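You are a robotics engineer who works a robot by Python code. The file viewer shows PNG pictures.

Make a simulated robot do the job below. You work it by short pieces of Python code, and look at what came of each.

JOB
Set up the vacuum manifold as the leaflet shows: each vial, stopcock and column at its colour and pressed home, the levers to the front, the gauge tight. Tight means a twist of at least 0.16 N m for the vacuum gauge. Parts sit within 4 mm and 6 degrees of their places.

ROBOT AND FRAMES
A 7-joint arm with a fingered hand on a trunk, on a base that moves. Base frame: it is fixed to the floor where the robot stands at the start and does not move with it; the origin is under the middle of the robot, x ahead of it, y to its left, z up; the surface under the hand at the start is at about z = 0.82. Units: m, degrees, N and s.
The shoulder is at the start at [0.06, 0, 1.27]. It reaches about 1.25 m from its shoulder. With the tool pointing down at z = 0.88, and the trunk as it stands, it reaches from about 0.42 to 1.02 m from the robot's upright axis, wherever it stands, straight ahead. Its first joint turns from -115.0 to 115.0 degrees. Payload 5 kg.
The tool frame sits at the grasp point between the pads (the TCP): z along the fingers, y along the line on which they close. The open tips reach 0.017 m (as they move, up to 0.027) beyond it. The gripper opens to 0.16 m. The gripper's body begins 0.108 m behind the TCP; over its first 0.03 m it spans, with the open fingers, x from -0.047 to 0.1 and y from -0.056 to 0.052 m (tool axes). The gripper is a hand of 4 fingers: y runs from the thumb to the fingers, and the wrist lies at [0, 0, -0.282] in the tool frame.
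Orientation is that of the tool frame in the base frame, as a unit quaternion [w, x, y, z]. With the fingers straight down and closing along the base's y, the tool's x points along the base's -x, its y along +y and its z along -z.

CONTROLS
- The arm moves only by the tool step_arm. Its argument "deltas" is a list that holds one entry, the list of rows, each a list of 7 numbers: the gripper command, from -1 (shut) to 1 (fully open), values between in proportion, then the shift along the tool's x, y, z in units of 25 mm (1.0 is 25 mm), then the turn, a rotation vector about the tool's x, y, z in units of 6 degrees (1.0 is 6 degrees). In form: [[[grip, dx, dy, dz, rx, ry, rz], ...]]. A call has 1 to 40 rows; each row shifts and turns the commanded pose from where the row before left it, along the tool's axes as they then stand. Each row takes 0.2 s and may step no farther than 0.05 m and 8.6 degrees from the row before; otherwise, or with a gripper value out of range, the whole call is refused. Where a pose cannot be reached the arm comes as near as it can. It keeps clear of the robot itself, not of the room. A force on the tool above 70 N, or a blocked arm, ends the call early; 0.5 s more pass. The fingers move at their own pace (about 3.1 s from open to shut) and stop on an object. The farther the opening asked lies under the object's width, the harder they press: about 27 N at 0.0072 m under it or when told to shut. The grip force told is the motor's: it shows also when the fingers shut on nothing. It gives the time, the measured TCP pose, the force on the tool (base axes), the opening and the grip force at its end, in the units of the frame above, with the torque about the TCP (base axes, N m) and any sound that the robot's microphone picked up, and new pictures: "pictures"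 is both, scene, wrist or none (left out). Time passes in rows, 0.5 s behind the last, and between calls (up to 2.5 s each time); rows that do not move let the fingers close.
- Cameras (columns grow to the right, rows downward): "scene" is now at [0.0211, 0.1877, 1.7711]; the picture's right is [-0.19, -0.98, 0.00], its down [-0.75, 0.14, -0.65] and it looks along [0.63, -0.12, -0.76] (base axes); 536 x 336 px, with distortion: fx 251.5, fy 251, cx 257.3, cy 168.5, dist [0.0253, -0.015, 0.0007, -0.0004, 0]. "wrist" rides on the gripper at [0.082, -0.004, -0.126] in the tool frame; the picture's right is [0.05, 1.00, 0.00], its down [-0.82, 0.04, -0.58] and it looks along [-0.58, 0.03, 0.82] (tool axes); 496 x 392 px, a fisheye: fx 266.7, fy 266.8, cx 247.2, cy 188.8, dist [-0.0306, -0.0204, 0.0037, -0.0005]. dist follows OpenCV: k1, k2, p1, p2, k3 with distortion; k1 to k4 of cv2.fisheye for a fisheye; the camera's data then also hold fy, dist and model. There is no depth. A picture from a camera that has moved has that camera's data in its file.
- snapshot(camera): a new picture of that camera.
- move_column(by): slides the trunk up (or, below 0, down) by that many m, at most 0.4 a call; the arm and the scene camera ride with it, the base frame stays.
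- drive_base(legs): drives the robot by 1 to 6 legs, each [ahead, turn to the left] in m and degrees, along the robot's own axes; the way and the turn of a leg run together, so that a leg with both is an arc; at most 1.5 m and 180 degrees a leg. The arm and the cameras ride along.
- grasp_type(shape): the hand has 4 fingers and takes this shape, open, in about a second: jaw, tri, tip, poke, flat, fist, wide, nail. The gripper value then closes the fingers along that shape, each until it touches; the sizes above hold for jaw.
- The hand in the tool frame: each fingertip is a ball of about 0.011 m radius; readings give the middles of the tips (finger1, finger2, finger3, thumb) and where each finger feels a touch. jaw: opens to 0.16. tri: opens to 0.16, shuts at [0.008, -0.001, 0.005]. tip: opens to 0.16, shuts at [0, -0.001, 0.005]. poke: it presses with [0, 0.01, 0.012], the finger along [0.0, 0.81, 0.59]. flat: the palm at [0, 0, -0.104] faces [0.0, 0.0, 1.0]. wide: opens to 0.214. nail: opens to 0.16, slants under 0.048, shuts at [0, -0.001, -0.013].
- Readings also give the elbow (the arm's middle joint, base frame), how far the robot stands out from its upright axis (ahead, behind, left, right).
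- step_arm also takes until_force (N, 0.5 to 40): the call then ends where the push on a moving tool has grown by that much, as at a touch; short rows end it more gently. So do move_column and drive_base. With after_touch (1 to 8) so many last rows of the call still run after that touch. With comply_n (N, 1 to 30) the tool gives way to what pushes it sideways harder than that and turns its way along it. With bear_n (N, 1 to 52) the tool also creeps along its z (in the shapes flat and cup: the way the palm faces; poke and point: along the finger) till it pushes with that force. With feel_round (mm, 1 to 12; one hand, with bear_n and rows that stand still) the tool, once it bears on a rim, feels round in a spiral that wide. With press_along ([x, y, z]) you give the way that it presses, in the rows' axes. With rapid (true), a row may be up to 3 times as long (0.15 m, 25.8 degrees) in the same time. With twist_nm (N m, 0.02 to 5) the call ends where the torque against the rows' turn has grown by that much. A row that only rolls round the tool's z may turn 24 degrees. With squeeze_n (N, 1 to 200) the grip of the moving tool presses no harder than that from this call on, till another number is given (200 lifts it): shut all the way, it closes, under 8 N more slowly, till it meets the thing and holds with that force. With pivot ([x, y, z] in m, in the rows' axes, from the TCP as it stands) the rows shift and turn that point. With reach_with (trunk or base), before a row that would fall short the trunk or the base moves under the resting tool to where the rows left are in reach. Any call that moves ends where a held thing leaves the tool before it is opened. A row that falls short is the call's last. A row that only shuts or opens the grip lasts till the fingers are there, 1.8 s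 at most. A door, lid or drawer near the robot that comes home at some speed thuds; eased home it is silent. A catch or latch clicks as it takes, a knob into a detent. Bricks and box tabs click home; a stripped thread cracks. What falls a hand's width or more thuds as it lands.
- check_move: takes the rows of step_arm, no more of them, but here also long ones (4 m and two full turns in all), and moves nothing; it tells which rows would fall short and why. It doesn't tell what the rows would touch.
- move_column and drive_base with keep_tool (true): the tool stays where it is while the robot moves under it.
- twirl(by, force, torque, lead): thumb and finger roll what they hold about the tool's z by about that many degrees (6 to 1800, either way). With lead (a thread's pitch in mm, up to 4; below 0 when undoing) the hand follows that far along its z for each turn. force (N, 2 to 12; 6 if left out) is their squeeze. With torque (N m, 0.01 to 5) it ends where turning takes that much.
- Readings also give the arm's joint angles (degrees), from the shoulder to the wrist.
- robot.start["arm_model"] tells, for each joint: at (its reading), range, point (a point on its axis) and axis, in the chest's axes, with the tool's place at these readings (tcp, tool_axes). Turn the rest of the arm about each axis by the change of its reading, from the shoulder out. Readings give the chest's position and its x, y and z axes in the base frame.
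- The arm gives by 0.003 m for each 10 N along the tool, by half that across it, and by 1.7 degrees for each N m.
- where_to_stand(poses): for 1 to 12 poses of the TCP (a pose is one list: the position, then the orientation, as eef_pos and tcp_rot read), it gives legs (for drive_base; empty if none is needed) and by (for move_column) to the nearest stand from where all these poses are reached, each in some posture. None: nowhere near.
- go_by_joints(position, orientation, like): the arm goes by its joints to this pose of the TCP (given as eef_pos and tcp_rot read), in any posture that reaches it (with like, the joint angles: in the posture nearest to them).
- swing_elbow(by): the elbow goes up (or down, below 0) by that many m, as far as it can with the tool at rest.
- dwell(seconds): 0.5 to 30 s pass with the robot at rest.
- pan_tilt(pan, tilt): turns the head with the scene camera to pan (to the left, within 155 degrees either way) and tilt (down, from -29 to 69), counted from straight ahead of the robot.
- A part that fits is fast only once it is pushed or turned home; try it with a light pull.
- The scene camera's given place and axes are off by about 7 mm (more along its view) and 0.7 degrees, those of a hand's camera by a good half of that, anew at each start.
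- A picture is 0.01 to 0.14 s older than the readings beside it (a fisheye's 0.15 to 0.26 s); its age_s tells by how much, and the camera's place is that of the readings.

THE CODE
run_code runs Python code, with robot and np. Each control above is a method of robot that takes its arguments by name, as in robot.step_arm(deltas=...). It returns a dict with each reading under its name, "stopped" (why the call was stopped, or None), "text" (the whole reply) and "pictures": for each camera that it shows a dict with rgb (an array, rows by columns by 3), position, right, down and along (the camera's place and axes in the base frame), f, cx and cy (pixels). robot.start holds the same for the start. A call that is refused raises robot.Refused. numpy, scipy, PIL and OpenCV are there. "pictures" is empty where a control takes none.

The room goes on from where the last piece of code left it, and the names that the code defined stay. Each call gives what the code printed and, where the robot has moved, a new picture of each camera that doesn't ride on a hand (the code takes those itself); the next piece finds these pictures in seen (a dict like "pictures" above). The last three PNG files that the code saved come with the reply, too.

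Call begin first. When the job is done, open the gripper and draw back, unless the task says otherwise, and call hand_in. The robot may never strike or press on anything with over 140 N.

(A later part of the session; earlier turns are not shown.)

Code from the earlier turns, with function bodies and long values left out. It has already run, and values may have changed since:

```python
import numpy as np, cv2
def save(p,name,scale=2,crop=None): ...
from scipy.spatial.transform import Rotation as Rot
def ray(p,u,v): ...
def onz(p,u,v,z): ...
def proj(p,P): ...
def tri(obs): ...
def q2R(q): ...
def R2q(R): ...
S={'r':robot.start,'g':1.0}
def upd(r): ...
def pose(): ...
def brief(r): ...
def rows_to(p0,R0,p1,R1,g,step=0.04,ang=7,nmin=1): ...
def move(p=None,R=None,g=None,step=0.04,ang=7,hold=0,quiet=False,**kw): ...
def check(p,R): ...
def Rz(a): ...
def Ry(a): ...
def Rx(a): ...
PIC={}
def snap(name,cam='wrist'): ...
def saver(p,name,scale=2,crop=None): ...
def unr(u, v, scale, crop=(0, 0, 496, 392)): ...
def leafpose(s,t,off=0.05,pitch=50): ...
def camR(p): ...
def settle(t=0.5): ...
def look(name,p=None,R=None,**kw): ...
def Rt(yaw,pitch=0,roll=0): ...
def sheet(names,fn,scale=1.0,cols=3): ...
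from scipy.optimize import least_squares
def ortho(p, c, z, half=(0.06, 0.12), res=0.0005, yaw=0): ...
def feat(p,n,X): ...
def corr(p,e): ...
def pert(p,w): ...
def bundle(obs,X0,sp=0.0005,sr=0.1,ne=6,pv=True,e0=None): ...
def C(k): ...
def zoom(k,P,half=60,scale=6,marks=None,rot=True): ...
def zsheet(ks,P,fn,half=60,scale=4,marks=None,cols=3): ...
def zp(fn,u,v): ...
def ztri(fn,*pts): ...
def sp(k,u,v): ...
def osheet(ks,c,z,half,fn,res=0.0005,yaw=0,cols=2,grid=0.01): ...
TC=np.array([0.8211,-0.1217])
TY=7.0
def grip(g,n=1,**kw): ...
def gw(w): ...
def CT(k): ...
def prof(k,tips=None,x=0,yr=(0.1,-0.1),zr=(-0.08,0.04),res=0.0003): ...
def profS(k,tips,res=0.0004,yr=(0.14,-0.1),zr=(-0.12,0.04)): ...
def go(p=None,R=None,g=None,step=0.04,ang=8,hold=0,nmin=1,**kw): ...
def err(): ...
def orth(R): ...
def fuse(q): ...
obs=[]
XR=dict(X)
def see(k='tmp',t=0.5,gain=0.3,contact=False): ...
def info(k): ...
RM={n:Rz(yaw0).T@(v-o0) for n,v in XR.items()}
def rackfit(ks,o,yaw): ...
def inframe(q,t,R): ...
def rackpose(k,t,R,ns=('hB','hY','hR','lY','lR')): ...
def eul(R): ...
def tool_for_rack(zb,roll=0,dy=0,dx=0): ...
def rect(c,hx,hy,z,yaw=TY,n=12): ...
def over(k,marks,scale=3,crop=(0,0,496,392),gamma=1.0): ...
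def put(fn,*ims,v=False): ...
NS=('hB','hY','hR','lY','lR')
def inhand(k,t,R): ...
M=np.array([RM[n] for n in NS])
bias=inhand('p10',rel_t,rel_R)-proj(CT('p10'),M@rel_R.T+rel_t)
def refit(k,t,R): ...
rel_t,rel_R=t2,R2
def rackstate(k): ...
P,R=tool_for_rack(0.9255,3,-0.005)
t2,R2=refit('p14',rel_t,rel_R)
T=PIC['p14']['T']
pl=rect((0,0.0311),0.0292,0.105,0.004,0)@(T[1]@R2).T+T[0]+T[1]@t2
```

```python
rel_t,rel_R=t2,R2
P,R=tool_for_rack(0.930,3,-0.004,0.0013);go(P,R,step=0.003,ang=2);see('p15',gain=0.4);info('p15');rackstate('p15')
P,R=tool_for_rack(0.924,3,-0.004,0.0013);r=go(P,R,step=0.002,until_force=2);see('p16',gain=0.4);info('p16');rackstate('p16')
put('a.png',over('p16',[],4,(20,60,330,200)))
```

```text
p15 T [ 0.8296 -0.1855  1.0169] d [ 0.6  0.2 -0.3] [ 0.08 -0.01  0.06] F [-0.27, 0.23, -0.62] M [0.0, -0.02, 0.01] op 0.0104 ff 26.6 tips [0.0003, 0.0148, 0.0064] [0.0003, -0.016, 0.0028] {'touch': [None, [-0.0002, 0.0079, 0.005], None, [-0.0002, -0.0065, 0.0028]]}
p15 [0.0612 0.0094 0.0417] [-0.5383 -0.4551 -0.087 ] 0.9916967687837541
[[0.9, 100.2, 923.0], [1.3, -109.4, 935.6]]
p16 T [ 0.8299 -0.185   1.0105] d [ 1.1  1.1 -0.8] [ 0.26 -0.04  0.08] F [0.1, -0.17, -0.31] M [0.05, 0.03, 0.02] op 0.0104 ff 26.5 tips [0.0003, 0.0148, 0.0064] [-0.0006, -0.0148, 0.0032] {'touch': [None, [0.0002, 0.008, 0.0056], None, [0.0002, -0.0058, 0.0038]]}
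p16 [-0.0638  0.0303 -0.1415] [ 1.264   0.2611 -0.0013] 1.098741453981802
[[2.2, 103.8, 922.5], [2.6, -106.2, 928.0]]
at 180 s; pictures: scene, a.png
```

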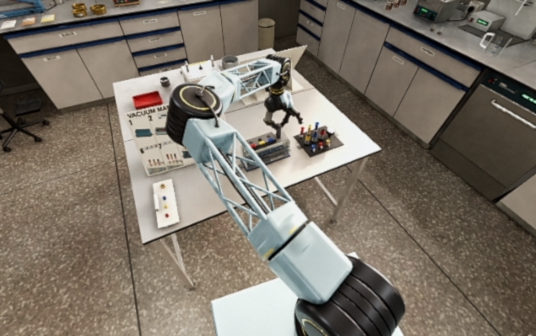

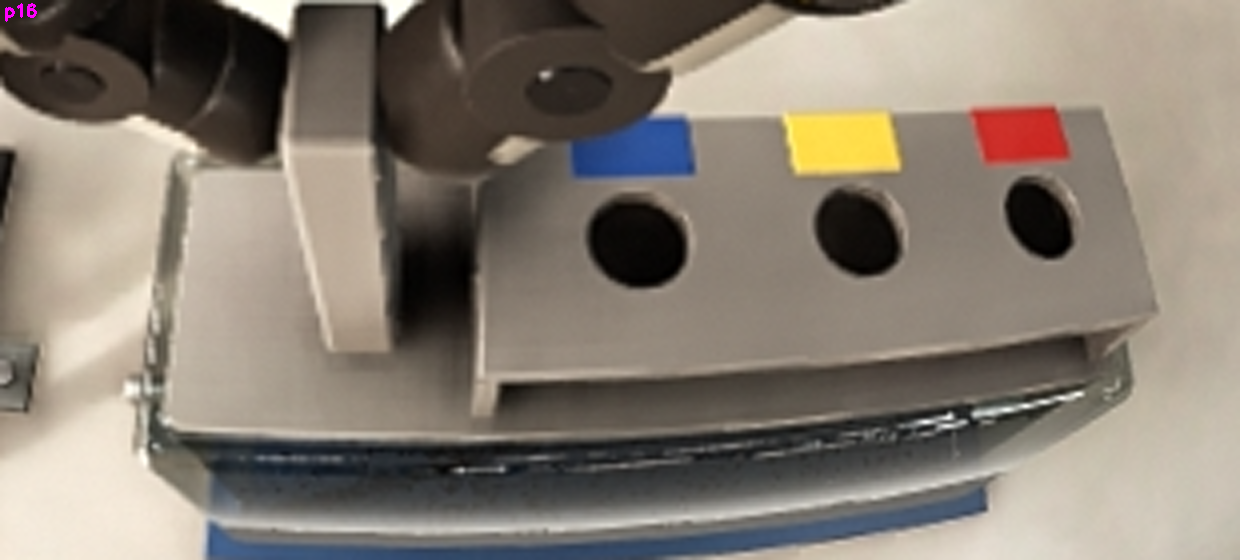

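```python
t2,R2=refit('p16',rel_t,rel_R);rel_t,rel_R=t2,R2
P,R=tool_for_rack(0.931,3,-0.004,0.0);go(P,R,step=0.003,ang=2);see('p17',gain=0.3);info('p17');t2,R2=rackstate('p17')
rel_t,rel_R=t2,R2
for i,dx in enumerate([-0.001,-0.0017,-0.0024,-0.0031]):
    P,R=tool_for_rack(0.9255,3,-0.004,dx);r=go(P,R,step=0.002,until_force=2);k='q%d'%i;see(k,gain=0.2);print(dx,PIC[k]['r']['mean force'],PIC[k]['r']['wrist_torque']);t2,R2=rackstate(k)
    T=PIC[k]['T']
    if (T[0]+T[1]@(t2+R2@[0,-0.0739,0]))[2]<0.9208: print('in');break
put('a.png',over(k,[],4,(20,60,330,200)))
```

```text
p16 [-0.0638  0.0303 -0.1415] [ 1.264   0.2611 -0.0013] 1.098741453981802
p17 T [ 0.828  -0.1864  1.0174] d [ 0.1 -1.  -0.8] [-0.23 -0.02  0.06] F [0.02, -0.33, -1.15] M [-0.07, 0.02, 0.01] op 0.0104 ff 26.8 tips [0.0003, 0.0148, 0.0064] [-0.0004, -0.0162, 0.0028] {'touch': [None, [-0.0001, 0.0077, 0.0051], None, [0.0001, -0.0057, 0.004]]}
p17 [ 0.2765 -0.0763  0.0212] [-1.587  -0.6557 -0.0858] 1.1813179136083818
[[-1.0, 97.4, 919.8], [-0.6, -111.8, 937.4]]
-0.001 [-0.52, -0.33, -0.78] [-0.05, 0.05, 0.03]
q0 [-0.0009  0.0291 -0.1275] [-0.0424  0.0787 -0.0289] 0.6826474045453779
[[-2.0, 100.8, 919.7], [-1.3, -108.9, 931.7]]
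in
at 183 s; pictures: scene, a.png
```

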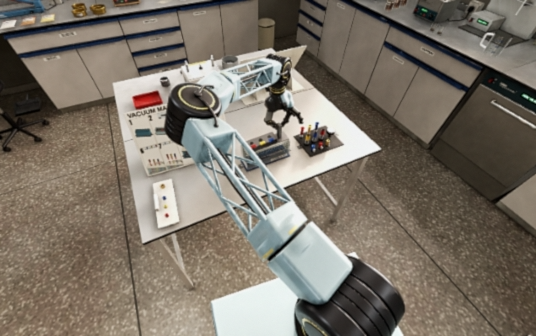

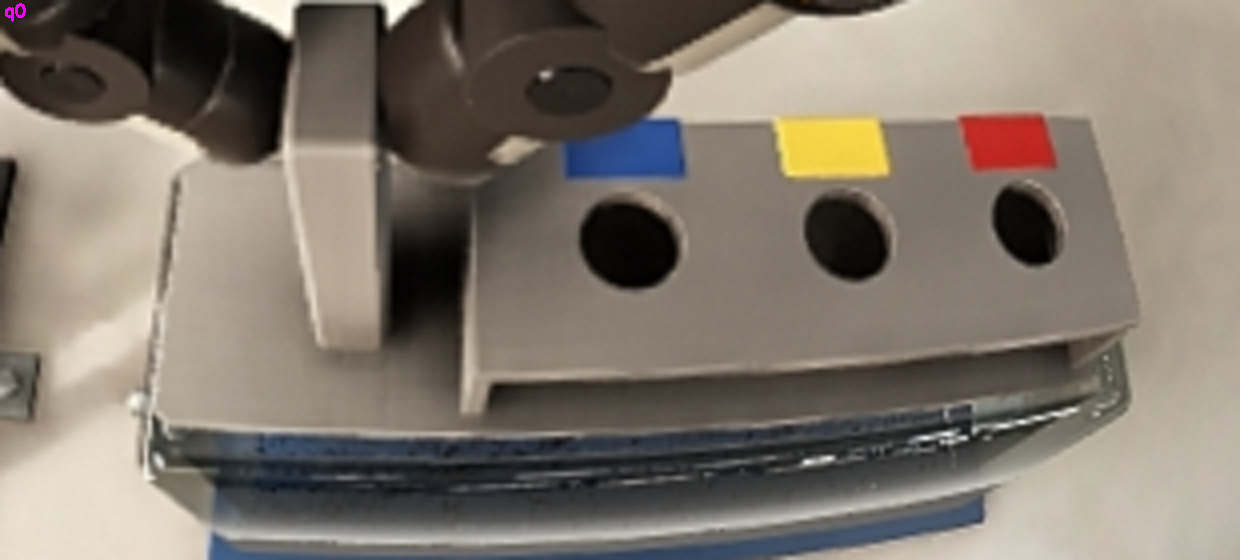

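```python
P,R=tool_for_rack(0.9225,3.5,-0.003,-0.0007);r=go(P,R,step=0.002,until_force=2);see('q1',gain=0.2);info('q1');rackstate('q1')
put('a.png',over('p17',[],4,(20,60,330,200)),over('q1',[],4,(20,60,330,200)),v=True)
```

```text
q1 T [ 0.8268 -0.1844  1.0098] d [ 0.2 -0.1 -0.3] [0.32 0.29 0.05] F [0.06, 0.47, -1.04] M [-0.02, -0.04, -0.02] op 0.0104 ff 26.9 tips [0.0003, 0.0148, 0.0064] [-0.0004, -0.0162, 0.0028] {'touch': [None, [-0.0004, 0.0078, 0.0049], None, [0.0005, -0.0063, 0.0039]]}
q1 [-0.095   0.0477 -0.1574] [-0.0364  0.1927 -0.0235] 0.7211975917761038
[[-1.1, 102.2, 917.0], [-0.7, -107.5, 928.7]]
at 184 s; pictures: scene, a.png
```

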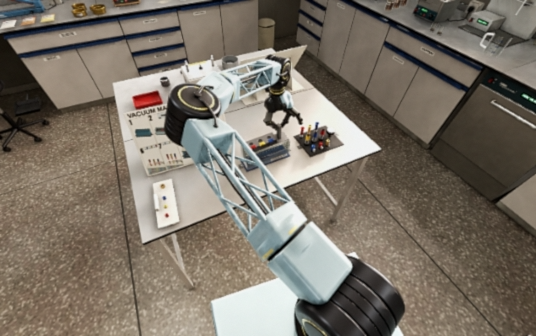

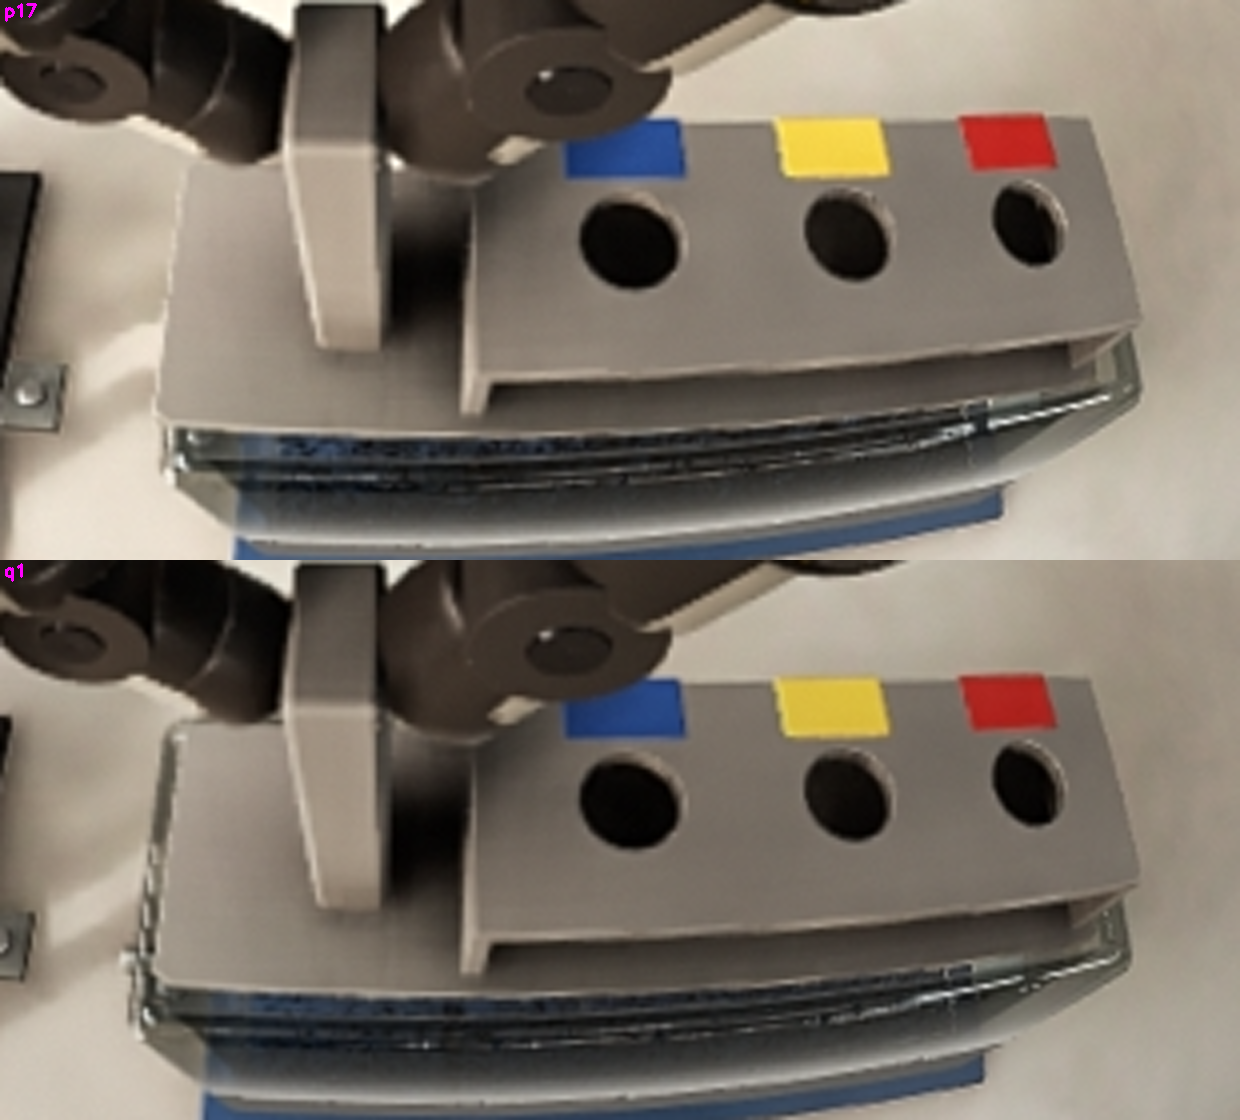

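```python
P,R=tool_for_rack(0.9225,3,0.0,-0.0009);r=go(P,R,step=0.001,until_force=2);see('q2',gain=0.2);info('q2');rackstate('q2')
P,R=tool_for_rack(0.916,0.7,0.0,-0.0009);r=go(P,R,step=0.001,until_force=2);see('q3',gain=0.2);info('q3');rackstate('q3')
put('a.png',over('q2',[],4,(20,60,330,200)),over('q3',[],4,(20,60,330,200)),v=True)
```

```text
q2 T [ 0.826  -0.1828  1.01  ] d [-0.4 -1.3  1.1] [-0.19  0.15  0.12] F [0.07, 0.13, -0.92] M [-0.03, -0.02, 0.01] op 0.0099 ff 26.7 tips [-0.0005, 0.0136, 0.0059] [-0.0004, -0.0162, 0.0028] {'touch': [None, [-0.0004, 0.0068, 0.0058], None, [-0.0006, -0.0069, 0.0039]]}
q2 [ 0.0876 -0.0868 -0.2271] [-0.977   0.235  -0.0393] 1.0791276544595974
[[-1.6, 102.5, 914.5], [-0.9, -107.0, 929.7]]
q3 T [ 0.8265 -0.185   1.0006] d [-0.3  1.   0.4] [ 0.06 -0.06  0.12] F [-0.01, 0.16, -1.06] M [-0.06, -0.05, -0.03] op 0.0099 ff 27.0 tips [-0.0005, 0.0136, 0.0059] [-0.0004, -0.0162, 0.0028] {'touch': [None, [0.0, 0.0075, 0.0047], None, [0.0005, -0.0068, 0.0048]]}
q3 [-0.0668 -0.1575 -0.2164] [-1.1673  0.284  -0.0031] 1.2602550230126042
[[-1.0, 104.1, 911.9], [-0.5, -105.8, 918.5]]
at 188 s; pictures: scene, a.png
```

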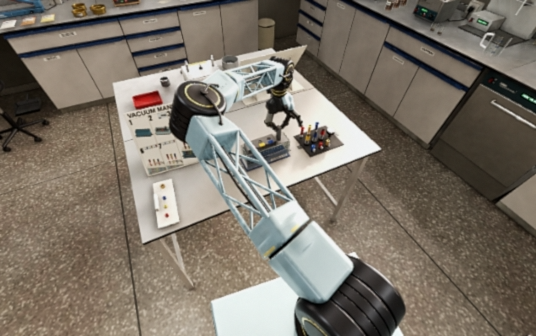

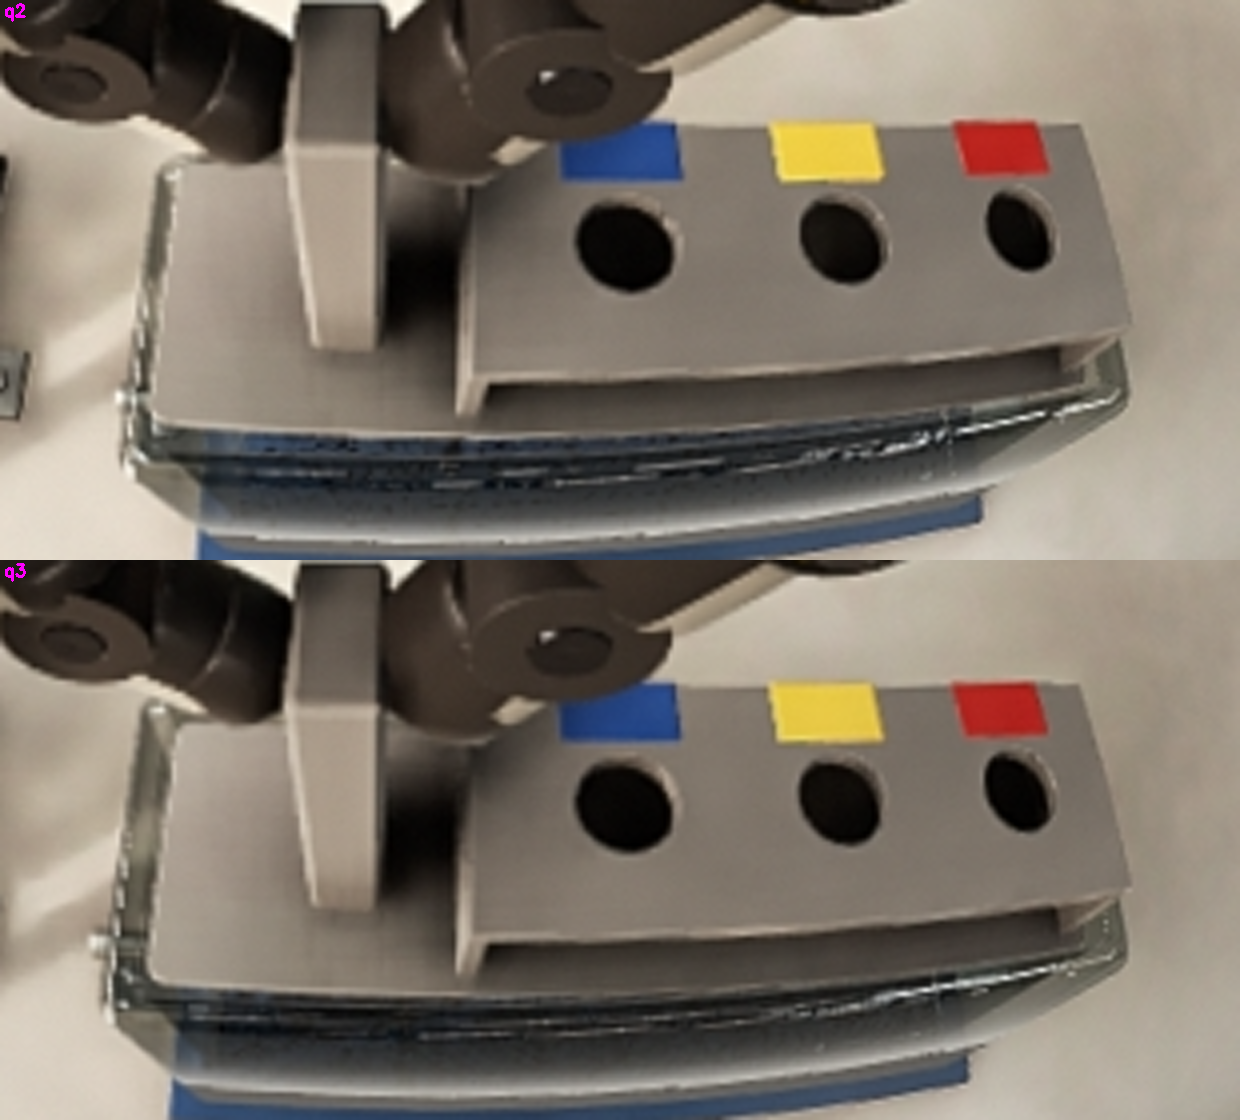

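```python
rel_t,rel_R=refit('q3',rel_t,rel_R)
for i,zb in enumerate([0.895,0.87,0.845]):
    P,R=tool_for_rack(zb,0.8,-0.0007,-0.0009);r=go(P,R,step=0.004,until_force=2.5);k='q%d'%(4+i);see(k,gain=0.2,contact=bool(r['stopped']));info(k);rackstate(k)
    if r['stopped']: break
sheet([k],'a.png',2.5,1)
```

```text
q3 [-0.0668 -0.1575 -0.2164] [-1.1673  0.284  -0.0031] 1.2602550230126042
q4 T [ 0.8262 -0.1863  0.9793] d [-1.2  0.1 -0.1] [-0.04 -0.21  0.1 ] F [-0.02, 0.1, -0.92] M [-0.05, -0.04, 0.03] op 0.0098 ff 27.2 tips [-0.0005, 0.0136, 0.0059] [-0.0004, -0.0162, 0.0028] {'touch': [None, [0.0005, 0.0071, 0.0054], None, [0.0001, -0.0071, 0.0049]]}
q4 [ 0.0578  0.024  -0.1102] [-0.1018 -0.0433  0.0059] 1.4705733916740371
[[-1.5, 104.1, 893.1], [-1.2, -105.8, 896.7]]
q5 T [ 0.8269 -0.1861  0.9543] d [ 0.   0.5 -0.1] [-0.05 -0.08  0.17] F [0.19, 0.2, -0.61] M [-0.02, 0.02, -0.01] op 0.0098 ff 26.9 tips [-0.0005, 0.0136, 0.0059] [-0.0004, -0.0162, 0.0028] {'touch': [None, [0.0004, 0.0065, 0.0055], None, [-0.0007, -0.007, 0.004]]}
q5 [-0.0524  0.0091 -0.074 ] [-0.0933  0.1092 -0.0068] 1.4143835665595361
[[-1.2, 104.3, 868.1], [-0.5, -105.7, 871.6]]
q6 T [ 0.8267 -0.1861  0.9296] d [-0.3  0.4  0.4] [-0.03 -0.02  0.07] F [0.15, -0.03, -1.28] M [-0.08, -0.03, -0.02] op 0.0098 ff 27.6 tips [-0.0005, 0.0136, 0.0059] [-0.0004, -0.0162, 0.0028] {'touch': [None, [0.0001, 0.0073, 0.0056], None, [-0.0006, -0.0065, 0.0043]]}
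q6 [-0.5533 -0.1402 -0.3021] [-0.1742  0.6552  0.0004] 1.4128774491555873
[[-0.9, 104.4, 843.5], [-0.6, -105.6, 847.2]]
at 195 s; pictures: scene, a.png
```

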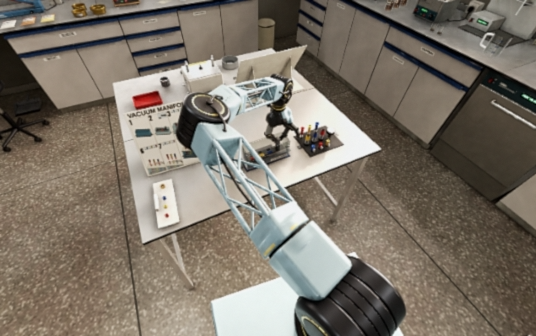

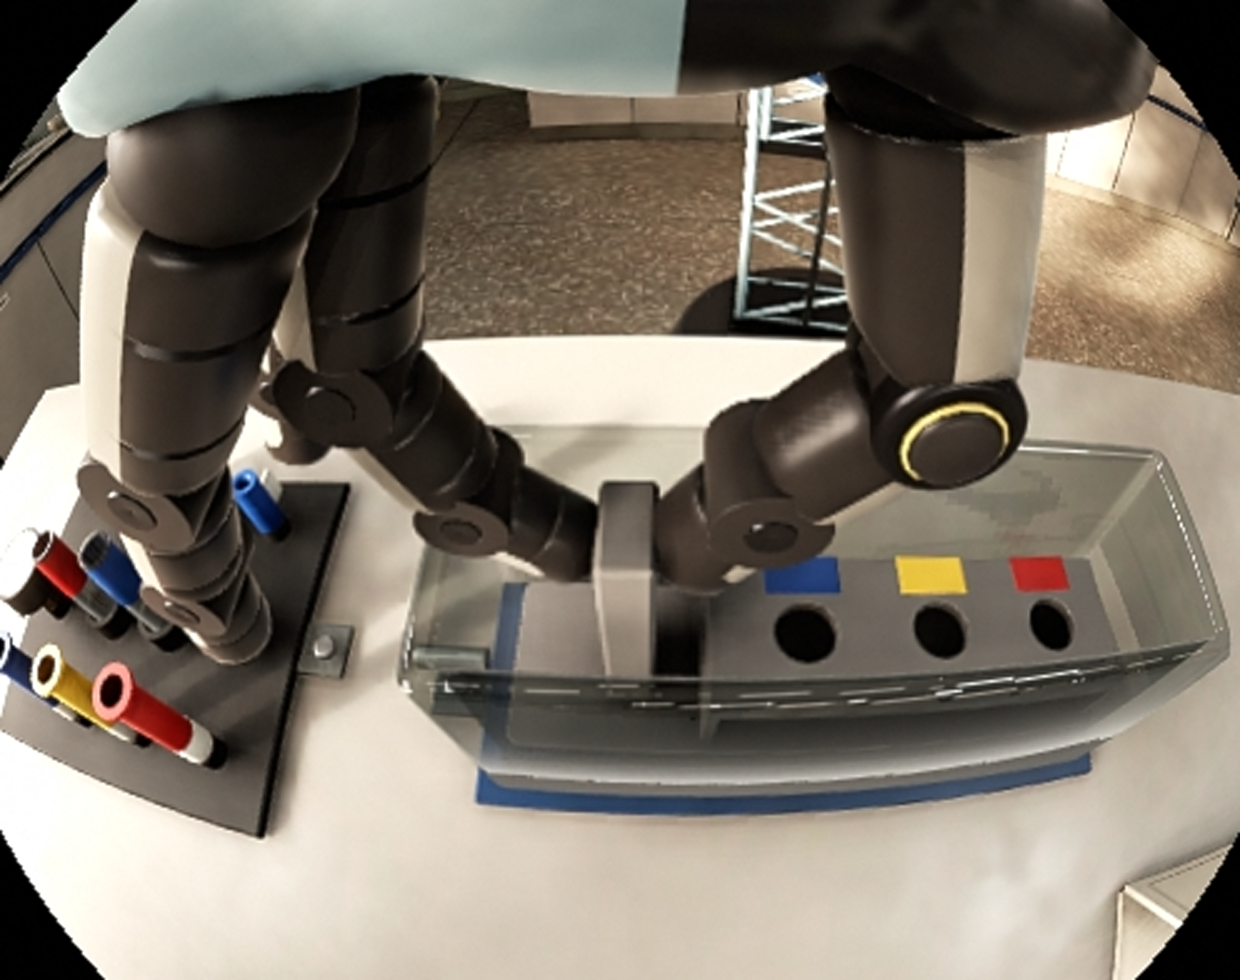

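```python
P,R=tool_for_rack(0.824,0.8,-0.0007,-0.0009);r=go(P,R,step=0.0015,until_force=2.0);k='q7';see(k,gain=0.2,contact=bool(r['stopped']));info(k);rackstate(k);print(PIC[k]['r']['text'])
sheet([k],'a.png',2.5,1)
```

```text
STOPPED: stopped in row 9: the force on the tool changed by as much as was asked; the commanded pose now lies on the row's line, as far along as the tool got
q7 T [ 0.8266 -0.1854  0.9194] d [-0.8  0.7 -0.5] [0.02 0.1  0.09] F [-0.22, 1.63, 0.27] M [-0.07, -0.02, -0.01] op 0.0097 ff 26.9 tips [-0.0005, 0.0136, 0.0059] [0.0008, -0.0162, 0.0043] {'touch': [None, [0.0, 0.0064, 0.0051], None, [0.0003, -0.0067, 0.0041]]}
q7 [-1.555  -0.3166 -0.0149] [-0.3677  1.876  -0.1392] 3.1099360740247
[[-1.1, 104.8, 832.0], [0.3, -105.2, 837.0]]
time_s: 197.9
eef_pos: [0.8273, -0.1862, 0.9199]
tcp_rot: [0.025, 0.998, 0.062, 0.0]
force: [0.3, 1.2, 0.0]
mean force: [-0.22, 1.63, 0.27]
wrist_torque: [-0.07, -0.02, -0.01]
opening: 0.0097
finger_force: 26.9
shape: tip
fingertips: [[0.0301, 0.0946, 0.0041], [-0.0005, 0.0136, 0.0059], [-0.0301, 0.0956, 0.0054], [0.0008, -0.0162, 0.0043]]
touch: [-, [0.0, 0.0064, 0.0051], -, [0.0003, -0.0067, 0.0041]]
joint angles: [-22.9, 79.6, -68.1, 81.0, 74.0, 68.0, 29.9]
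elbow: [0.5343, 0.1548, 1.3456]
trunk travel left (down, up): [-0.626, 0.364]
robot x, y, heading: [-0.002, -0.0008, 0.1]
stands out: [0.932, 0.31, 0.35, 0.35]
chest position: [-0.001, 0.0001, 1.2711]
chest axes: [[1.0, 0.0001, -0.0001], [-0.0001, 1.0, -0.0002], [0.0001, 0.0002, 1.0]]
head pan, tilt: [-18.0, 50.0]
at 198 s; pictures: scene, a.png
```

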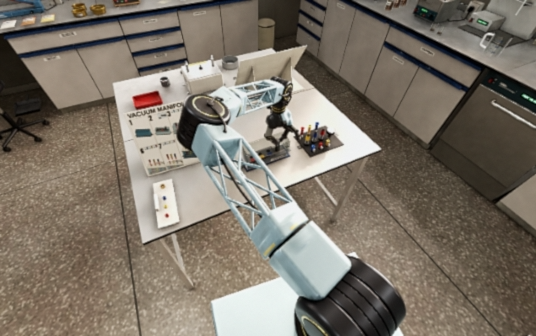

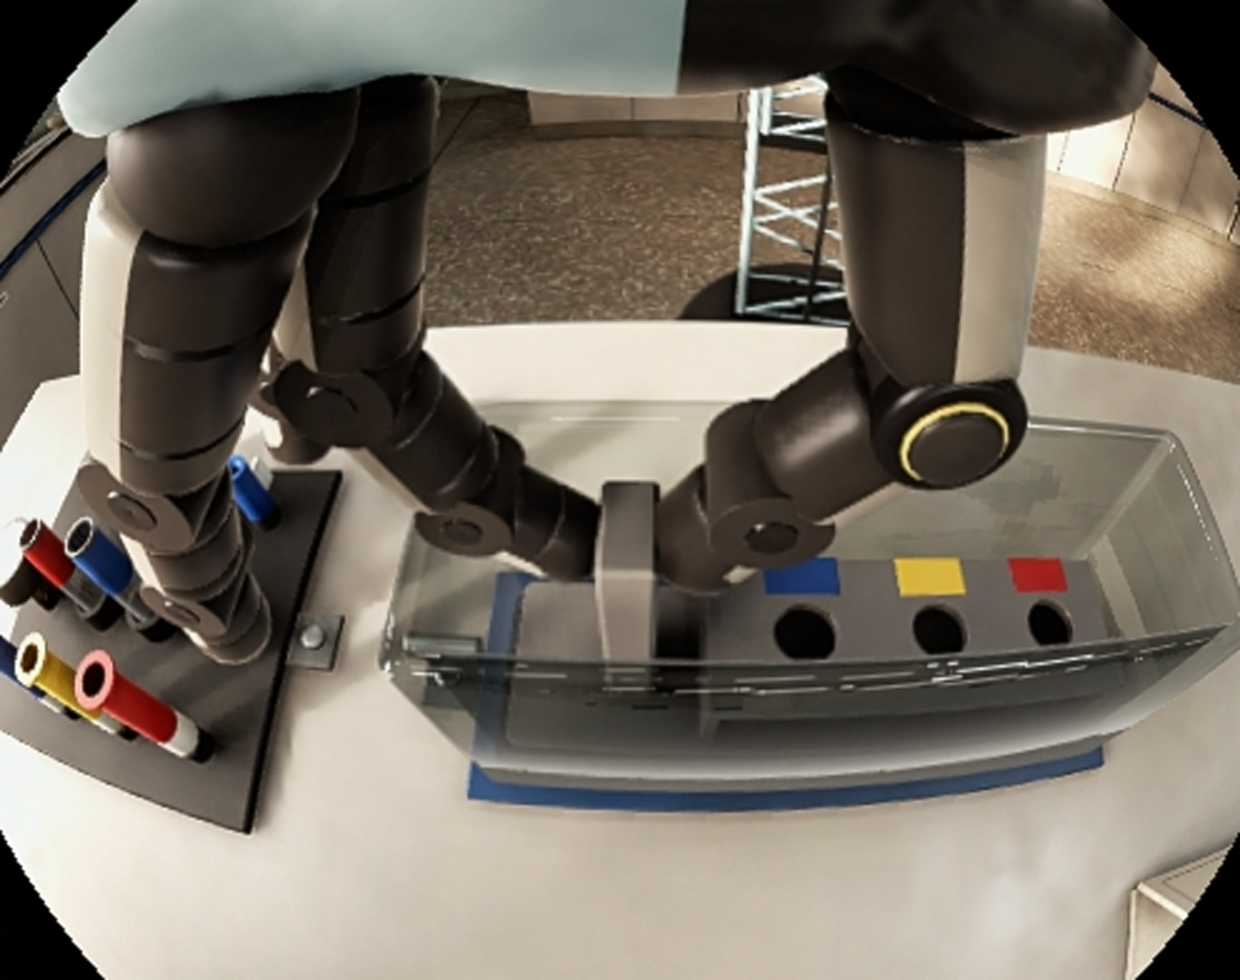

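```python
S['cmd']=(PIC['q7']['T'][0],S['cmd'][1])
go(S['cmd'][0]+[0,0.0003,0.0015])
r=grip(gw(0.009),3);brief(r)
r=grip(gw(0.016),3);brief(r)
see('q8');info('q8')
go(S['cmd'][0]+[0,0,0.05],step=0.01,until_force=4)
go([0.825,-0.13,1.02],Rt(-173,10),g=gw(0.06));see('q9');info('q9')
sheet(['q8','q9'],'a.png',1.5,2)
```

```text
{'stopped': None, 'time_s': 199.4, 'eef_pos': [0.8262, -0.1853, 0.9212], 'tcp_rot': [0.024, 0.998, 0.061, 0.0], 'force': [0.2, -0.1, 1.5], 'wrist_torque': [-0.05, 0.02, 0.01], 'opening': 0.0088, 'finger_force': 0.1} {'mean force': [0.06, 0.68, -0.33], 'touch': [None, [0.0, 0.0071, 0.0073], None, [0.0008, -0.0069, 0.0061]]}
{'stopped': None, 'time_s': 200.7, 'eef_pos': [0.8262, -0.1855, 0.9212], 'tcp_rot': [0.025, 0.998, 0.061, 0.0], 'force': [-0.3, 0.0, -0.1], 'wrist_torque': [0.01, 0.01, 0.0], 'opening': 0.0169, 'finger_force': 8.2} {'mean force': [0.27, 0.51, -0.07], 'touch': [None, [0.0001, 0.0058, 0.0054], None, [0.0003, -0.0083, 0.0041]]}
q8 T [ 0.8261 -0.1852  0.9209] d [-0.8 -0.2  0.1] [0.14 0.01 0.06] F [-0.46, -0.38, -0.37] M [-0.02, -0.02, 0.0] op 0.0147 ff 2.2 tips [-0.0006, 0.0147, 0.0054] [-0.0004, -0.019, 0.0039] {'touch': [None, [0.0001, 0.0067, 0.0049], None, [-0.0008, -0.0085, 0.004]]}
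q9 T [ 0.8246 -0.1304  1.0199] d [-0.6 -0.7 -0.2] [ 0.21  0.35 -0.17] F [0.28, 0.17, -0.05] M [0.0, -0.02, -0.01] op 0.0582 ff 0.1 tips [0.0007, 0.041, 0.0069] [-0.0002, -0.0423, 0.0046] {}
at 205 s; pictures: scene, a.png
```

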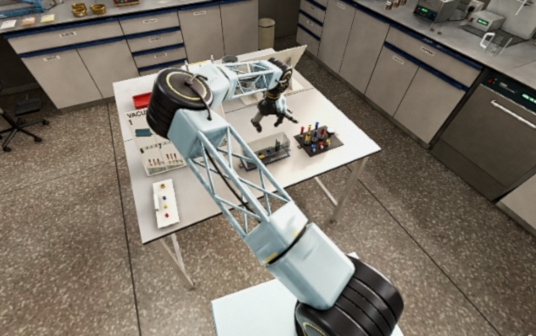

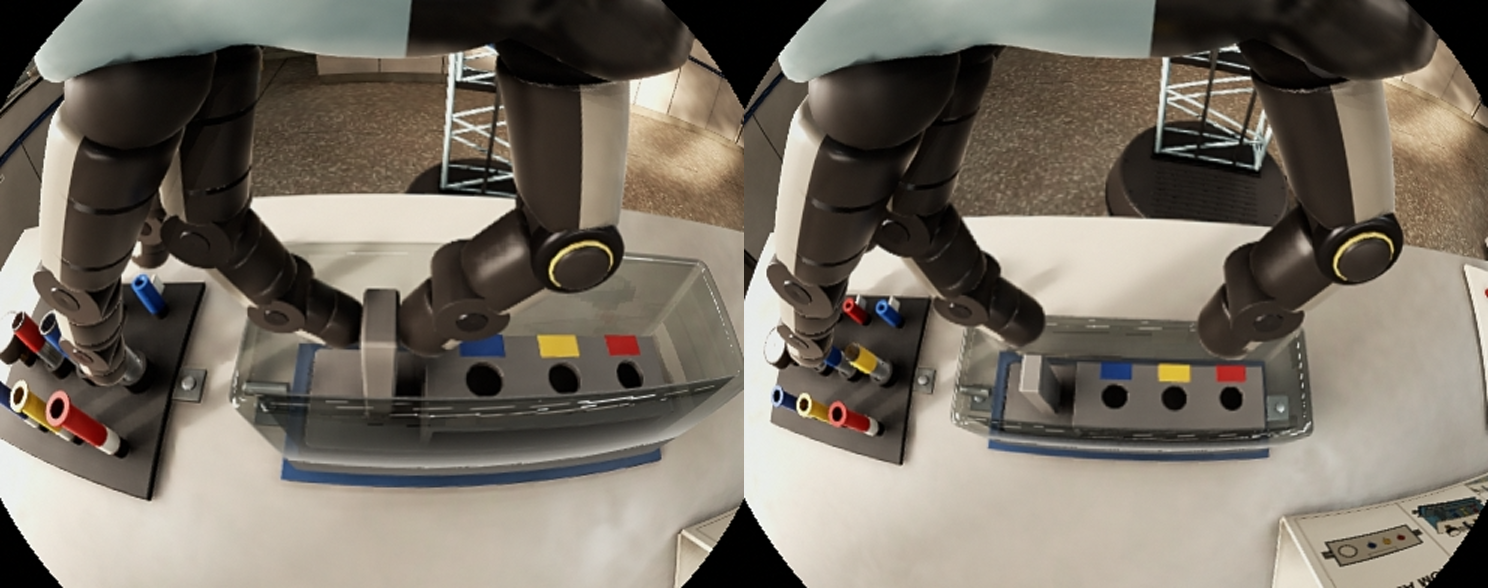

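```python
vs=[('r1',[0.80,-0.10,1.0],Rt(-173,15)),('r2',[0.815,-0.12,1.0],Rt(-128,10)),('r3',[0.82,-0.13,1.0],Rt(-83,10)),('r4',[0.82,-0.05,1.0],Rt(-83,0)),('r5',[0.85,-0.09,1.0],Rt(7,10)),('r6',[0.87,-0.13,1.0],Rt(7,15))]
for k,P,R in vs:
    go(P,R,g=gw(0.09));see(k,0.7)
sheet([v[0] for v in vs],'a.png',1,3)
oR=np.array([*TC,0.83])-Rz(TY-180)@[0,0.0311,0]
X1={n:oR+Rz(TY-180)@m for n,m in RM.items()}
ob=[]
for k in ['q9']+[v[0] for v in vs]:
    row=[]
    for n,Xn in X1.items():
        Y,a=feat(C(k),n,Xn);Y,a=feat(C(k),n,Y);row.append((np.round((Y-Xn)[:2]*1000,1).tolist(),int(a)))
        if 250<a<350 and np.linalg.norm(Y-Xn)<0.005: ob.append((k,n,proj(C(k),Y)))
    print(k,row,PIC[k]['r']['joint angles'])
```

```text
q9 [([-2.3, 0.5], 284), ([-2.5, 0.7], 285), ([-2.7, 0.8], 275), ([-2.9, 0.9], 324), ([-2.7, 1.0], 316), ([-3.0, 1.2], 316)] [-29.6, 68.7, -69.7, 91.8, 77.5, 66.2, 25.2]
r1 [([-1.4, 0.2], 289), ([-1.5, 0.6], 291), ([-1.8, 0.6], 279), ([-1.9, 0.7], 315), ([-1.7, 0.8], 317), ([-1.9, 1.1], 320)] [-34.3, 66.9, -67.8, 101.2, 85.2, 59.8, 18.0]
r2 [([-2.2, -0.5], 290), ([-2.3, -0.2], 287), ([-2.5, 0.0], 287), ([-2.8, 0.1], 317), ([-2.6, 0.2], 318), ([-2.7, 0.4], 318)] [-25.3, 67.6, -64.4, 89.4, 75.3, 69.9, -19.6]
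r3 [([-1.9, -1.0], 291), ([-2.0, -0.7], 297), ([-2.3, -0.5], 289), ([-2.2, -0.6], 309), ([-2.3, -0.4], 332), ([-2.5, -0.2], 321)] [-19.5, 67.2, -59.6, 80.8, 65.8, 74.7, -57.5]
r4 [([-1.1, -1.6], 291), ([-1.3, -1.2], 296), ([-1.5, -0.8], 293), ([-1.6, -1.0], 311), ([-1.6, -0.7], 327), ([-1.7, -0.6], 318)] [-32.3, 68.2, -64.0, 85.9, 64.7, 68.0, -50.3]
r5 [([-1.0, -0.2], 291), ([-1.2, 0.2], 287), ([-1.6, 0.3], 285), ([-1.5, 0.2], 298), ([-1.4, 0.6], 329), ([-1.6, 0.6], 327)] [-19.2, 67.9, -51.6, 68.1, 45.6, 74.7, -127.8]
r6 [([-0.7, -0.3], 289), ([-0.7, -0.1], 284), ([-1.0, 0.2], 287), ([-1.0, 0.1], 305), ([-1.0, 0.4], 329), ([-1.0, 0.7], 326)] [-12.9, 73.2, -52.3, 55.1, 43.6, 83.7, -125.3]
at 218 s; pictures: scene, a.png
```

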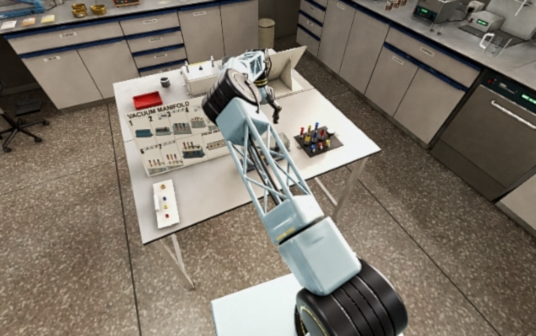

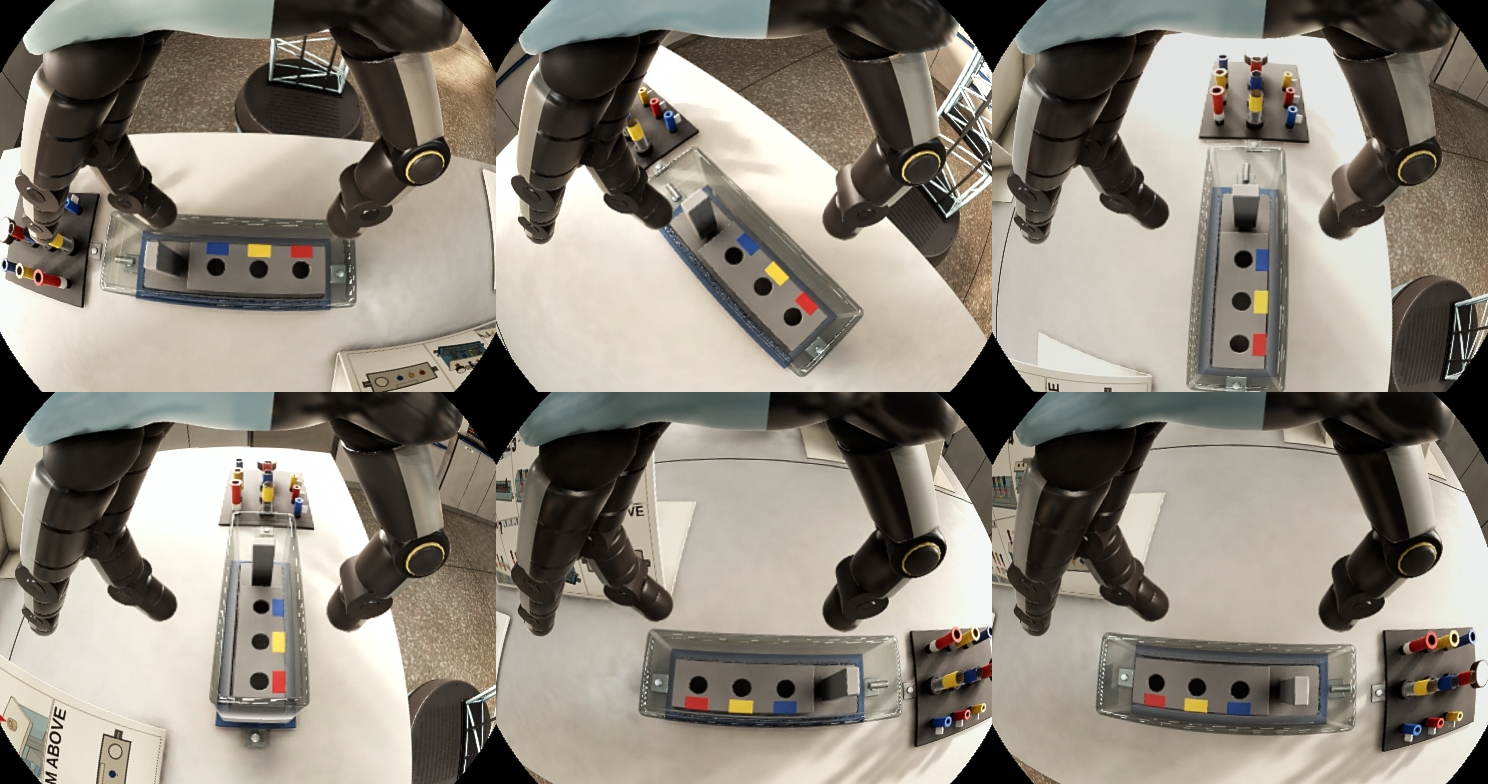

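```python
OBS=list(obs)+[(k,'T'+n,uv) for k,n,uv in ob]
XA=dict(XR);XA.update({'T'+n:v for n,v in X1.items()})
e,X,W=bundle(OBS,XA,0.00045,0.06)
for n in X: print(n,X[n])
for k in ['q9']+[v[0] for v in vs]: print(k,W[k][:3]*1000,np.degrees(W[k][3:]))
```

```text
e [ 2.7164 -1.9186  1.0359] [-0.1802 -0.2183 -0.0608] [] sd [0.6125 1.1532 0.938 ] [0.1839 0.117  0.1283] rms px 0.057074541665393254 cost 49.892396665643446 264
hB [0.6992 0.0066 0.8509]
hY [ 0.7053 -0.0379  0.8511]
hR [ 0.7112 -0.0824  0.8511]
lB [0.7186 0.0094 0.8514]
lY [ 0.7247 -0.035   0.8516]
lR [ 0.7308 -0.0795  0.8514]
ThB [ 0.8215 -0.1351  0.8639]
ThY [ 0.8159 -0.0908  0.8639]
ThR [ 0.8102 -0.0465  0.8636]
TlB [ 0.8018 -0.1373  0.8644]
TlY [ 0.7963 -0.0931  0.8643]
TlR [ 0.7908 -0.0487  0.8644]
q9 [ 0.1659 -0.1525 -0.0281] [-0.0151 -0.0163 -0.0033]
r1 [-0.3015 -0.1744  0.0561] [-0.0147  0.0266  0.003 ]
r2 [0.2184 0.0035 0.0161] [ 0.0006 -0.0182  0.0077]
r3 [ 0.3037  0.2608 -0.0064] [ 0.0218 -0.026  -0.0072]
r4 [-0.1932 -0.0455  0.0006] [-0.0029  0.0167 -0.0005]
r5 [ 0.1566 -0.0959  0.0012] [-0.0069 -0.0132 -0.0072]
r6 [-0.3499  0.2039 -0.0396] [0.0157 0.0296 0.0106]
at 218 s; pictures: none, as the robot has not moved
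```

```python
E=e.copy();WW=dict(W);H={c:X['Th'+c].copy() for c in 'RYB'}
go([0.84,-0.30,1.04],Rt(7))
print(upd(robot.swing_elbow(by=0.15))['joint angles']);S['cmd']=pose()
vs=[('y5',[0.85,-0.40,0.97],Rt(7,0)),('y6',[0.80,-0.41,0.95],Rt(7,-35)),('y7',[0.84,-0.40,0.97],Rt(-83,5)),('y8',[0.83,-0.40,0.97],Rt(-173,5)),('y9',[0.84,-0.40,0.97],Rt(-263,5))]
for k,P,R in vs:
    go([P[0],P[1],1.0],R,g=gw(0.09));go(P,R);see(k,0.7);print(k,PIC[k]['r']['joint angles'],PIC[k]['dcmd'],PIC[k]['r']['mean force'])
    go([P[0],P[1],1.0],R)
put('a.png',over('y6',[],5,(110,20,380,220)))
osheet([v[0] for v in vs if v[0]!='y6'],[0.846,-0.40],0.891,(0.08,0.085),'b.png',0.00025,7,2)
```

```text
[15.3, 53.5, -10.3, 69.8, 9.8, 57.5, -123.9]
y5 [23.0, 64.2, -8.6, 57.1, 9.0, 59.3, -128.5] (array([-0.771 , -0.7051, -0.5014]), array([-0.0209, -0.1436,  0.1492])) [-0.21, -0.03, 0.24]
y6 [55.2, 57.0, 27.0, 92.5, 22.8, 11.1, -162.9] (array([-1.4277, -1.491 , -1.1886]), array([-0.0178, -0.0263, -0.0432])) [-0.18, -0.34, -0.16]
y7 [18.8, 66.6, -22.2, 55.2, 26.9, 65.6, -47.9] (array([-0.3043,  0.0164, -0.1667]), array([ 0.0525,  0.1333, -0.1221])) [-0.44, -0.19, 0.13]
y8 [9.0, 65.6, -38.8, 66.8, 46.0, 58.3, 30.1] (array([ 0.9871,  0.0377, -0.8022]), array([ 0.1881,  0.0639, -0.0724])) [0.38, 0.14, 0.15]
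y9 [1.0, 73.8, -56.5, 63.1, 55.6, 65.5, 120.8] (array([-0.8238, -0.0414,  0.0135]), array([ 0.0157,  0.2159, -0.083 ])) [-0.04, 0.17, 0.02]
at 245 s; pictures: scene, a.png, b.png
```

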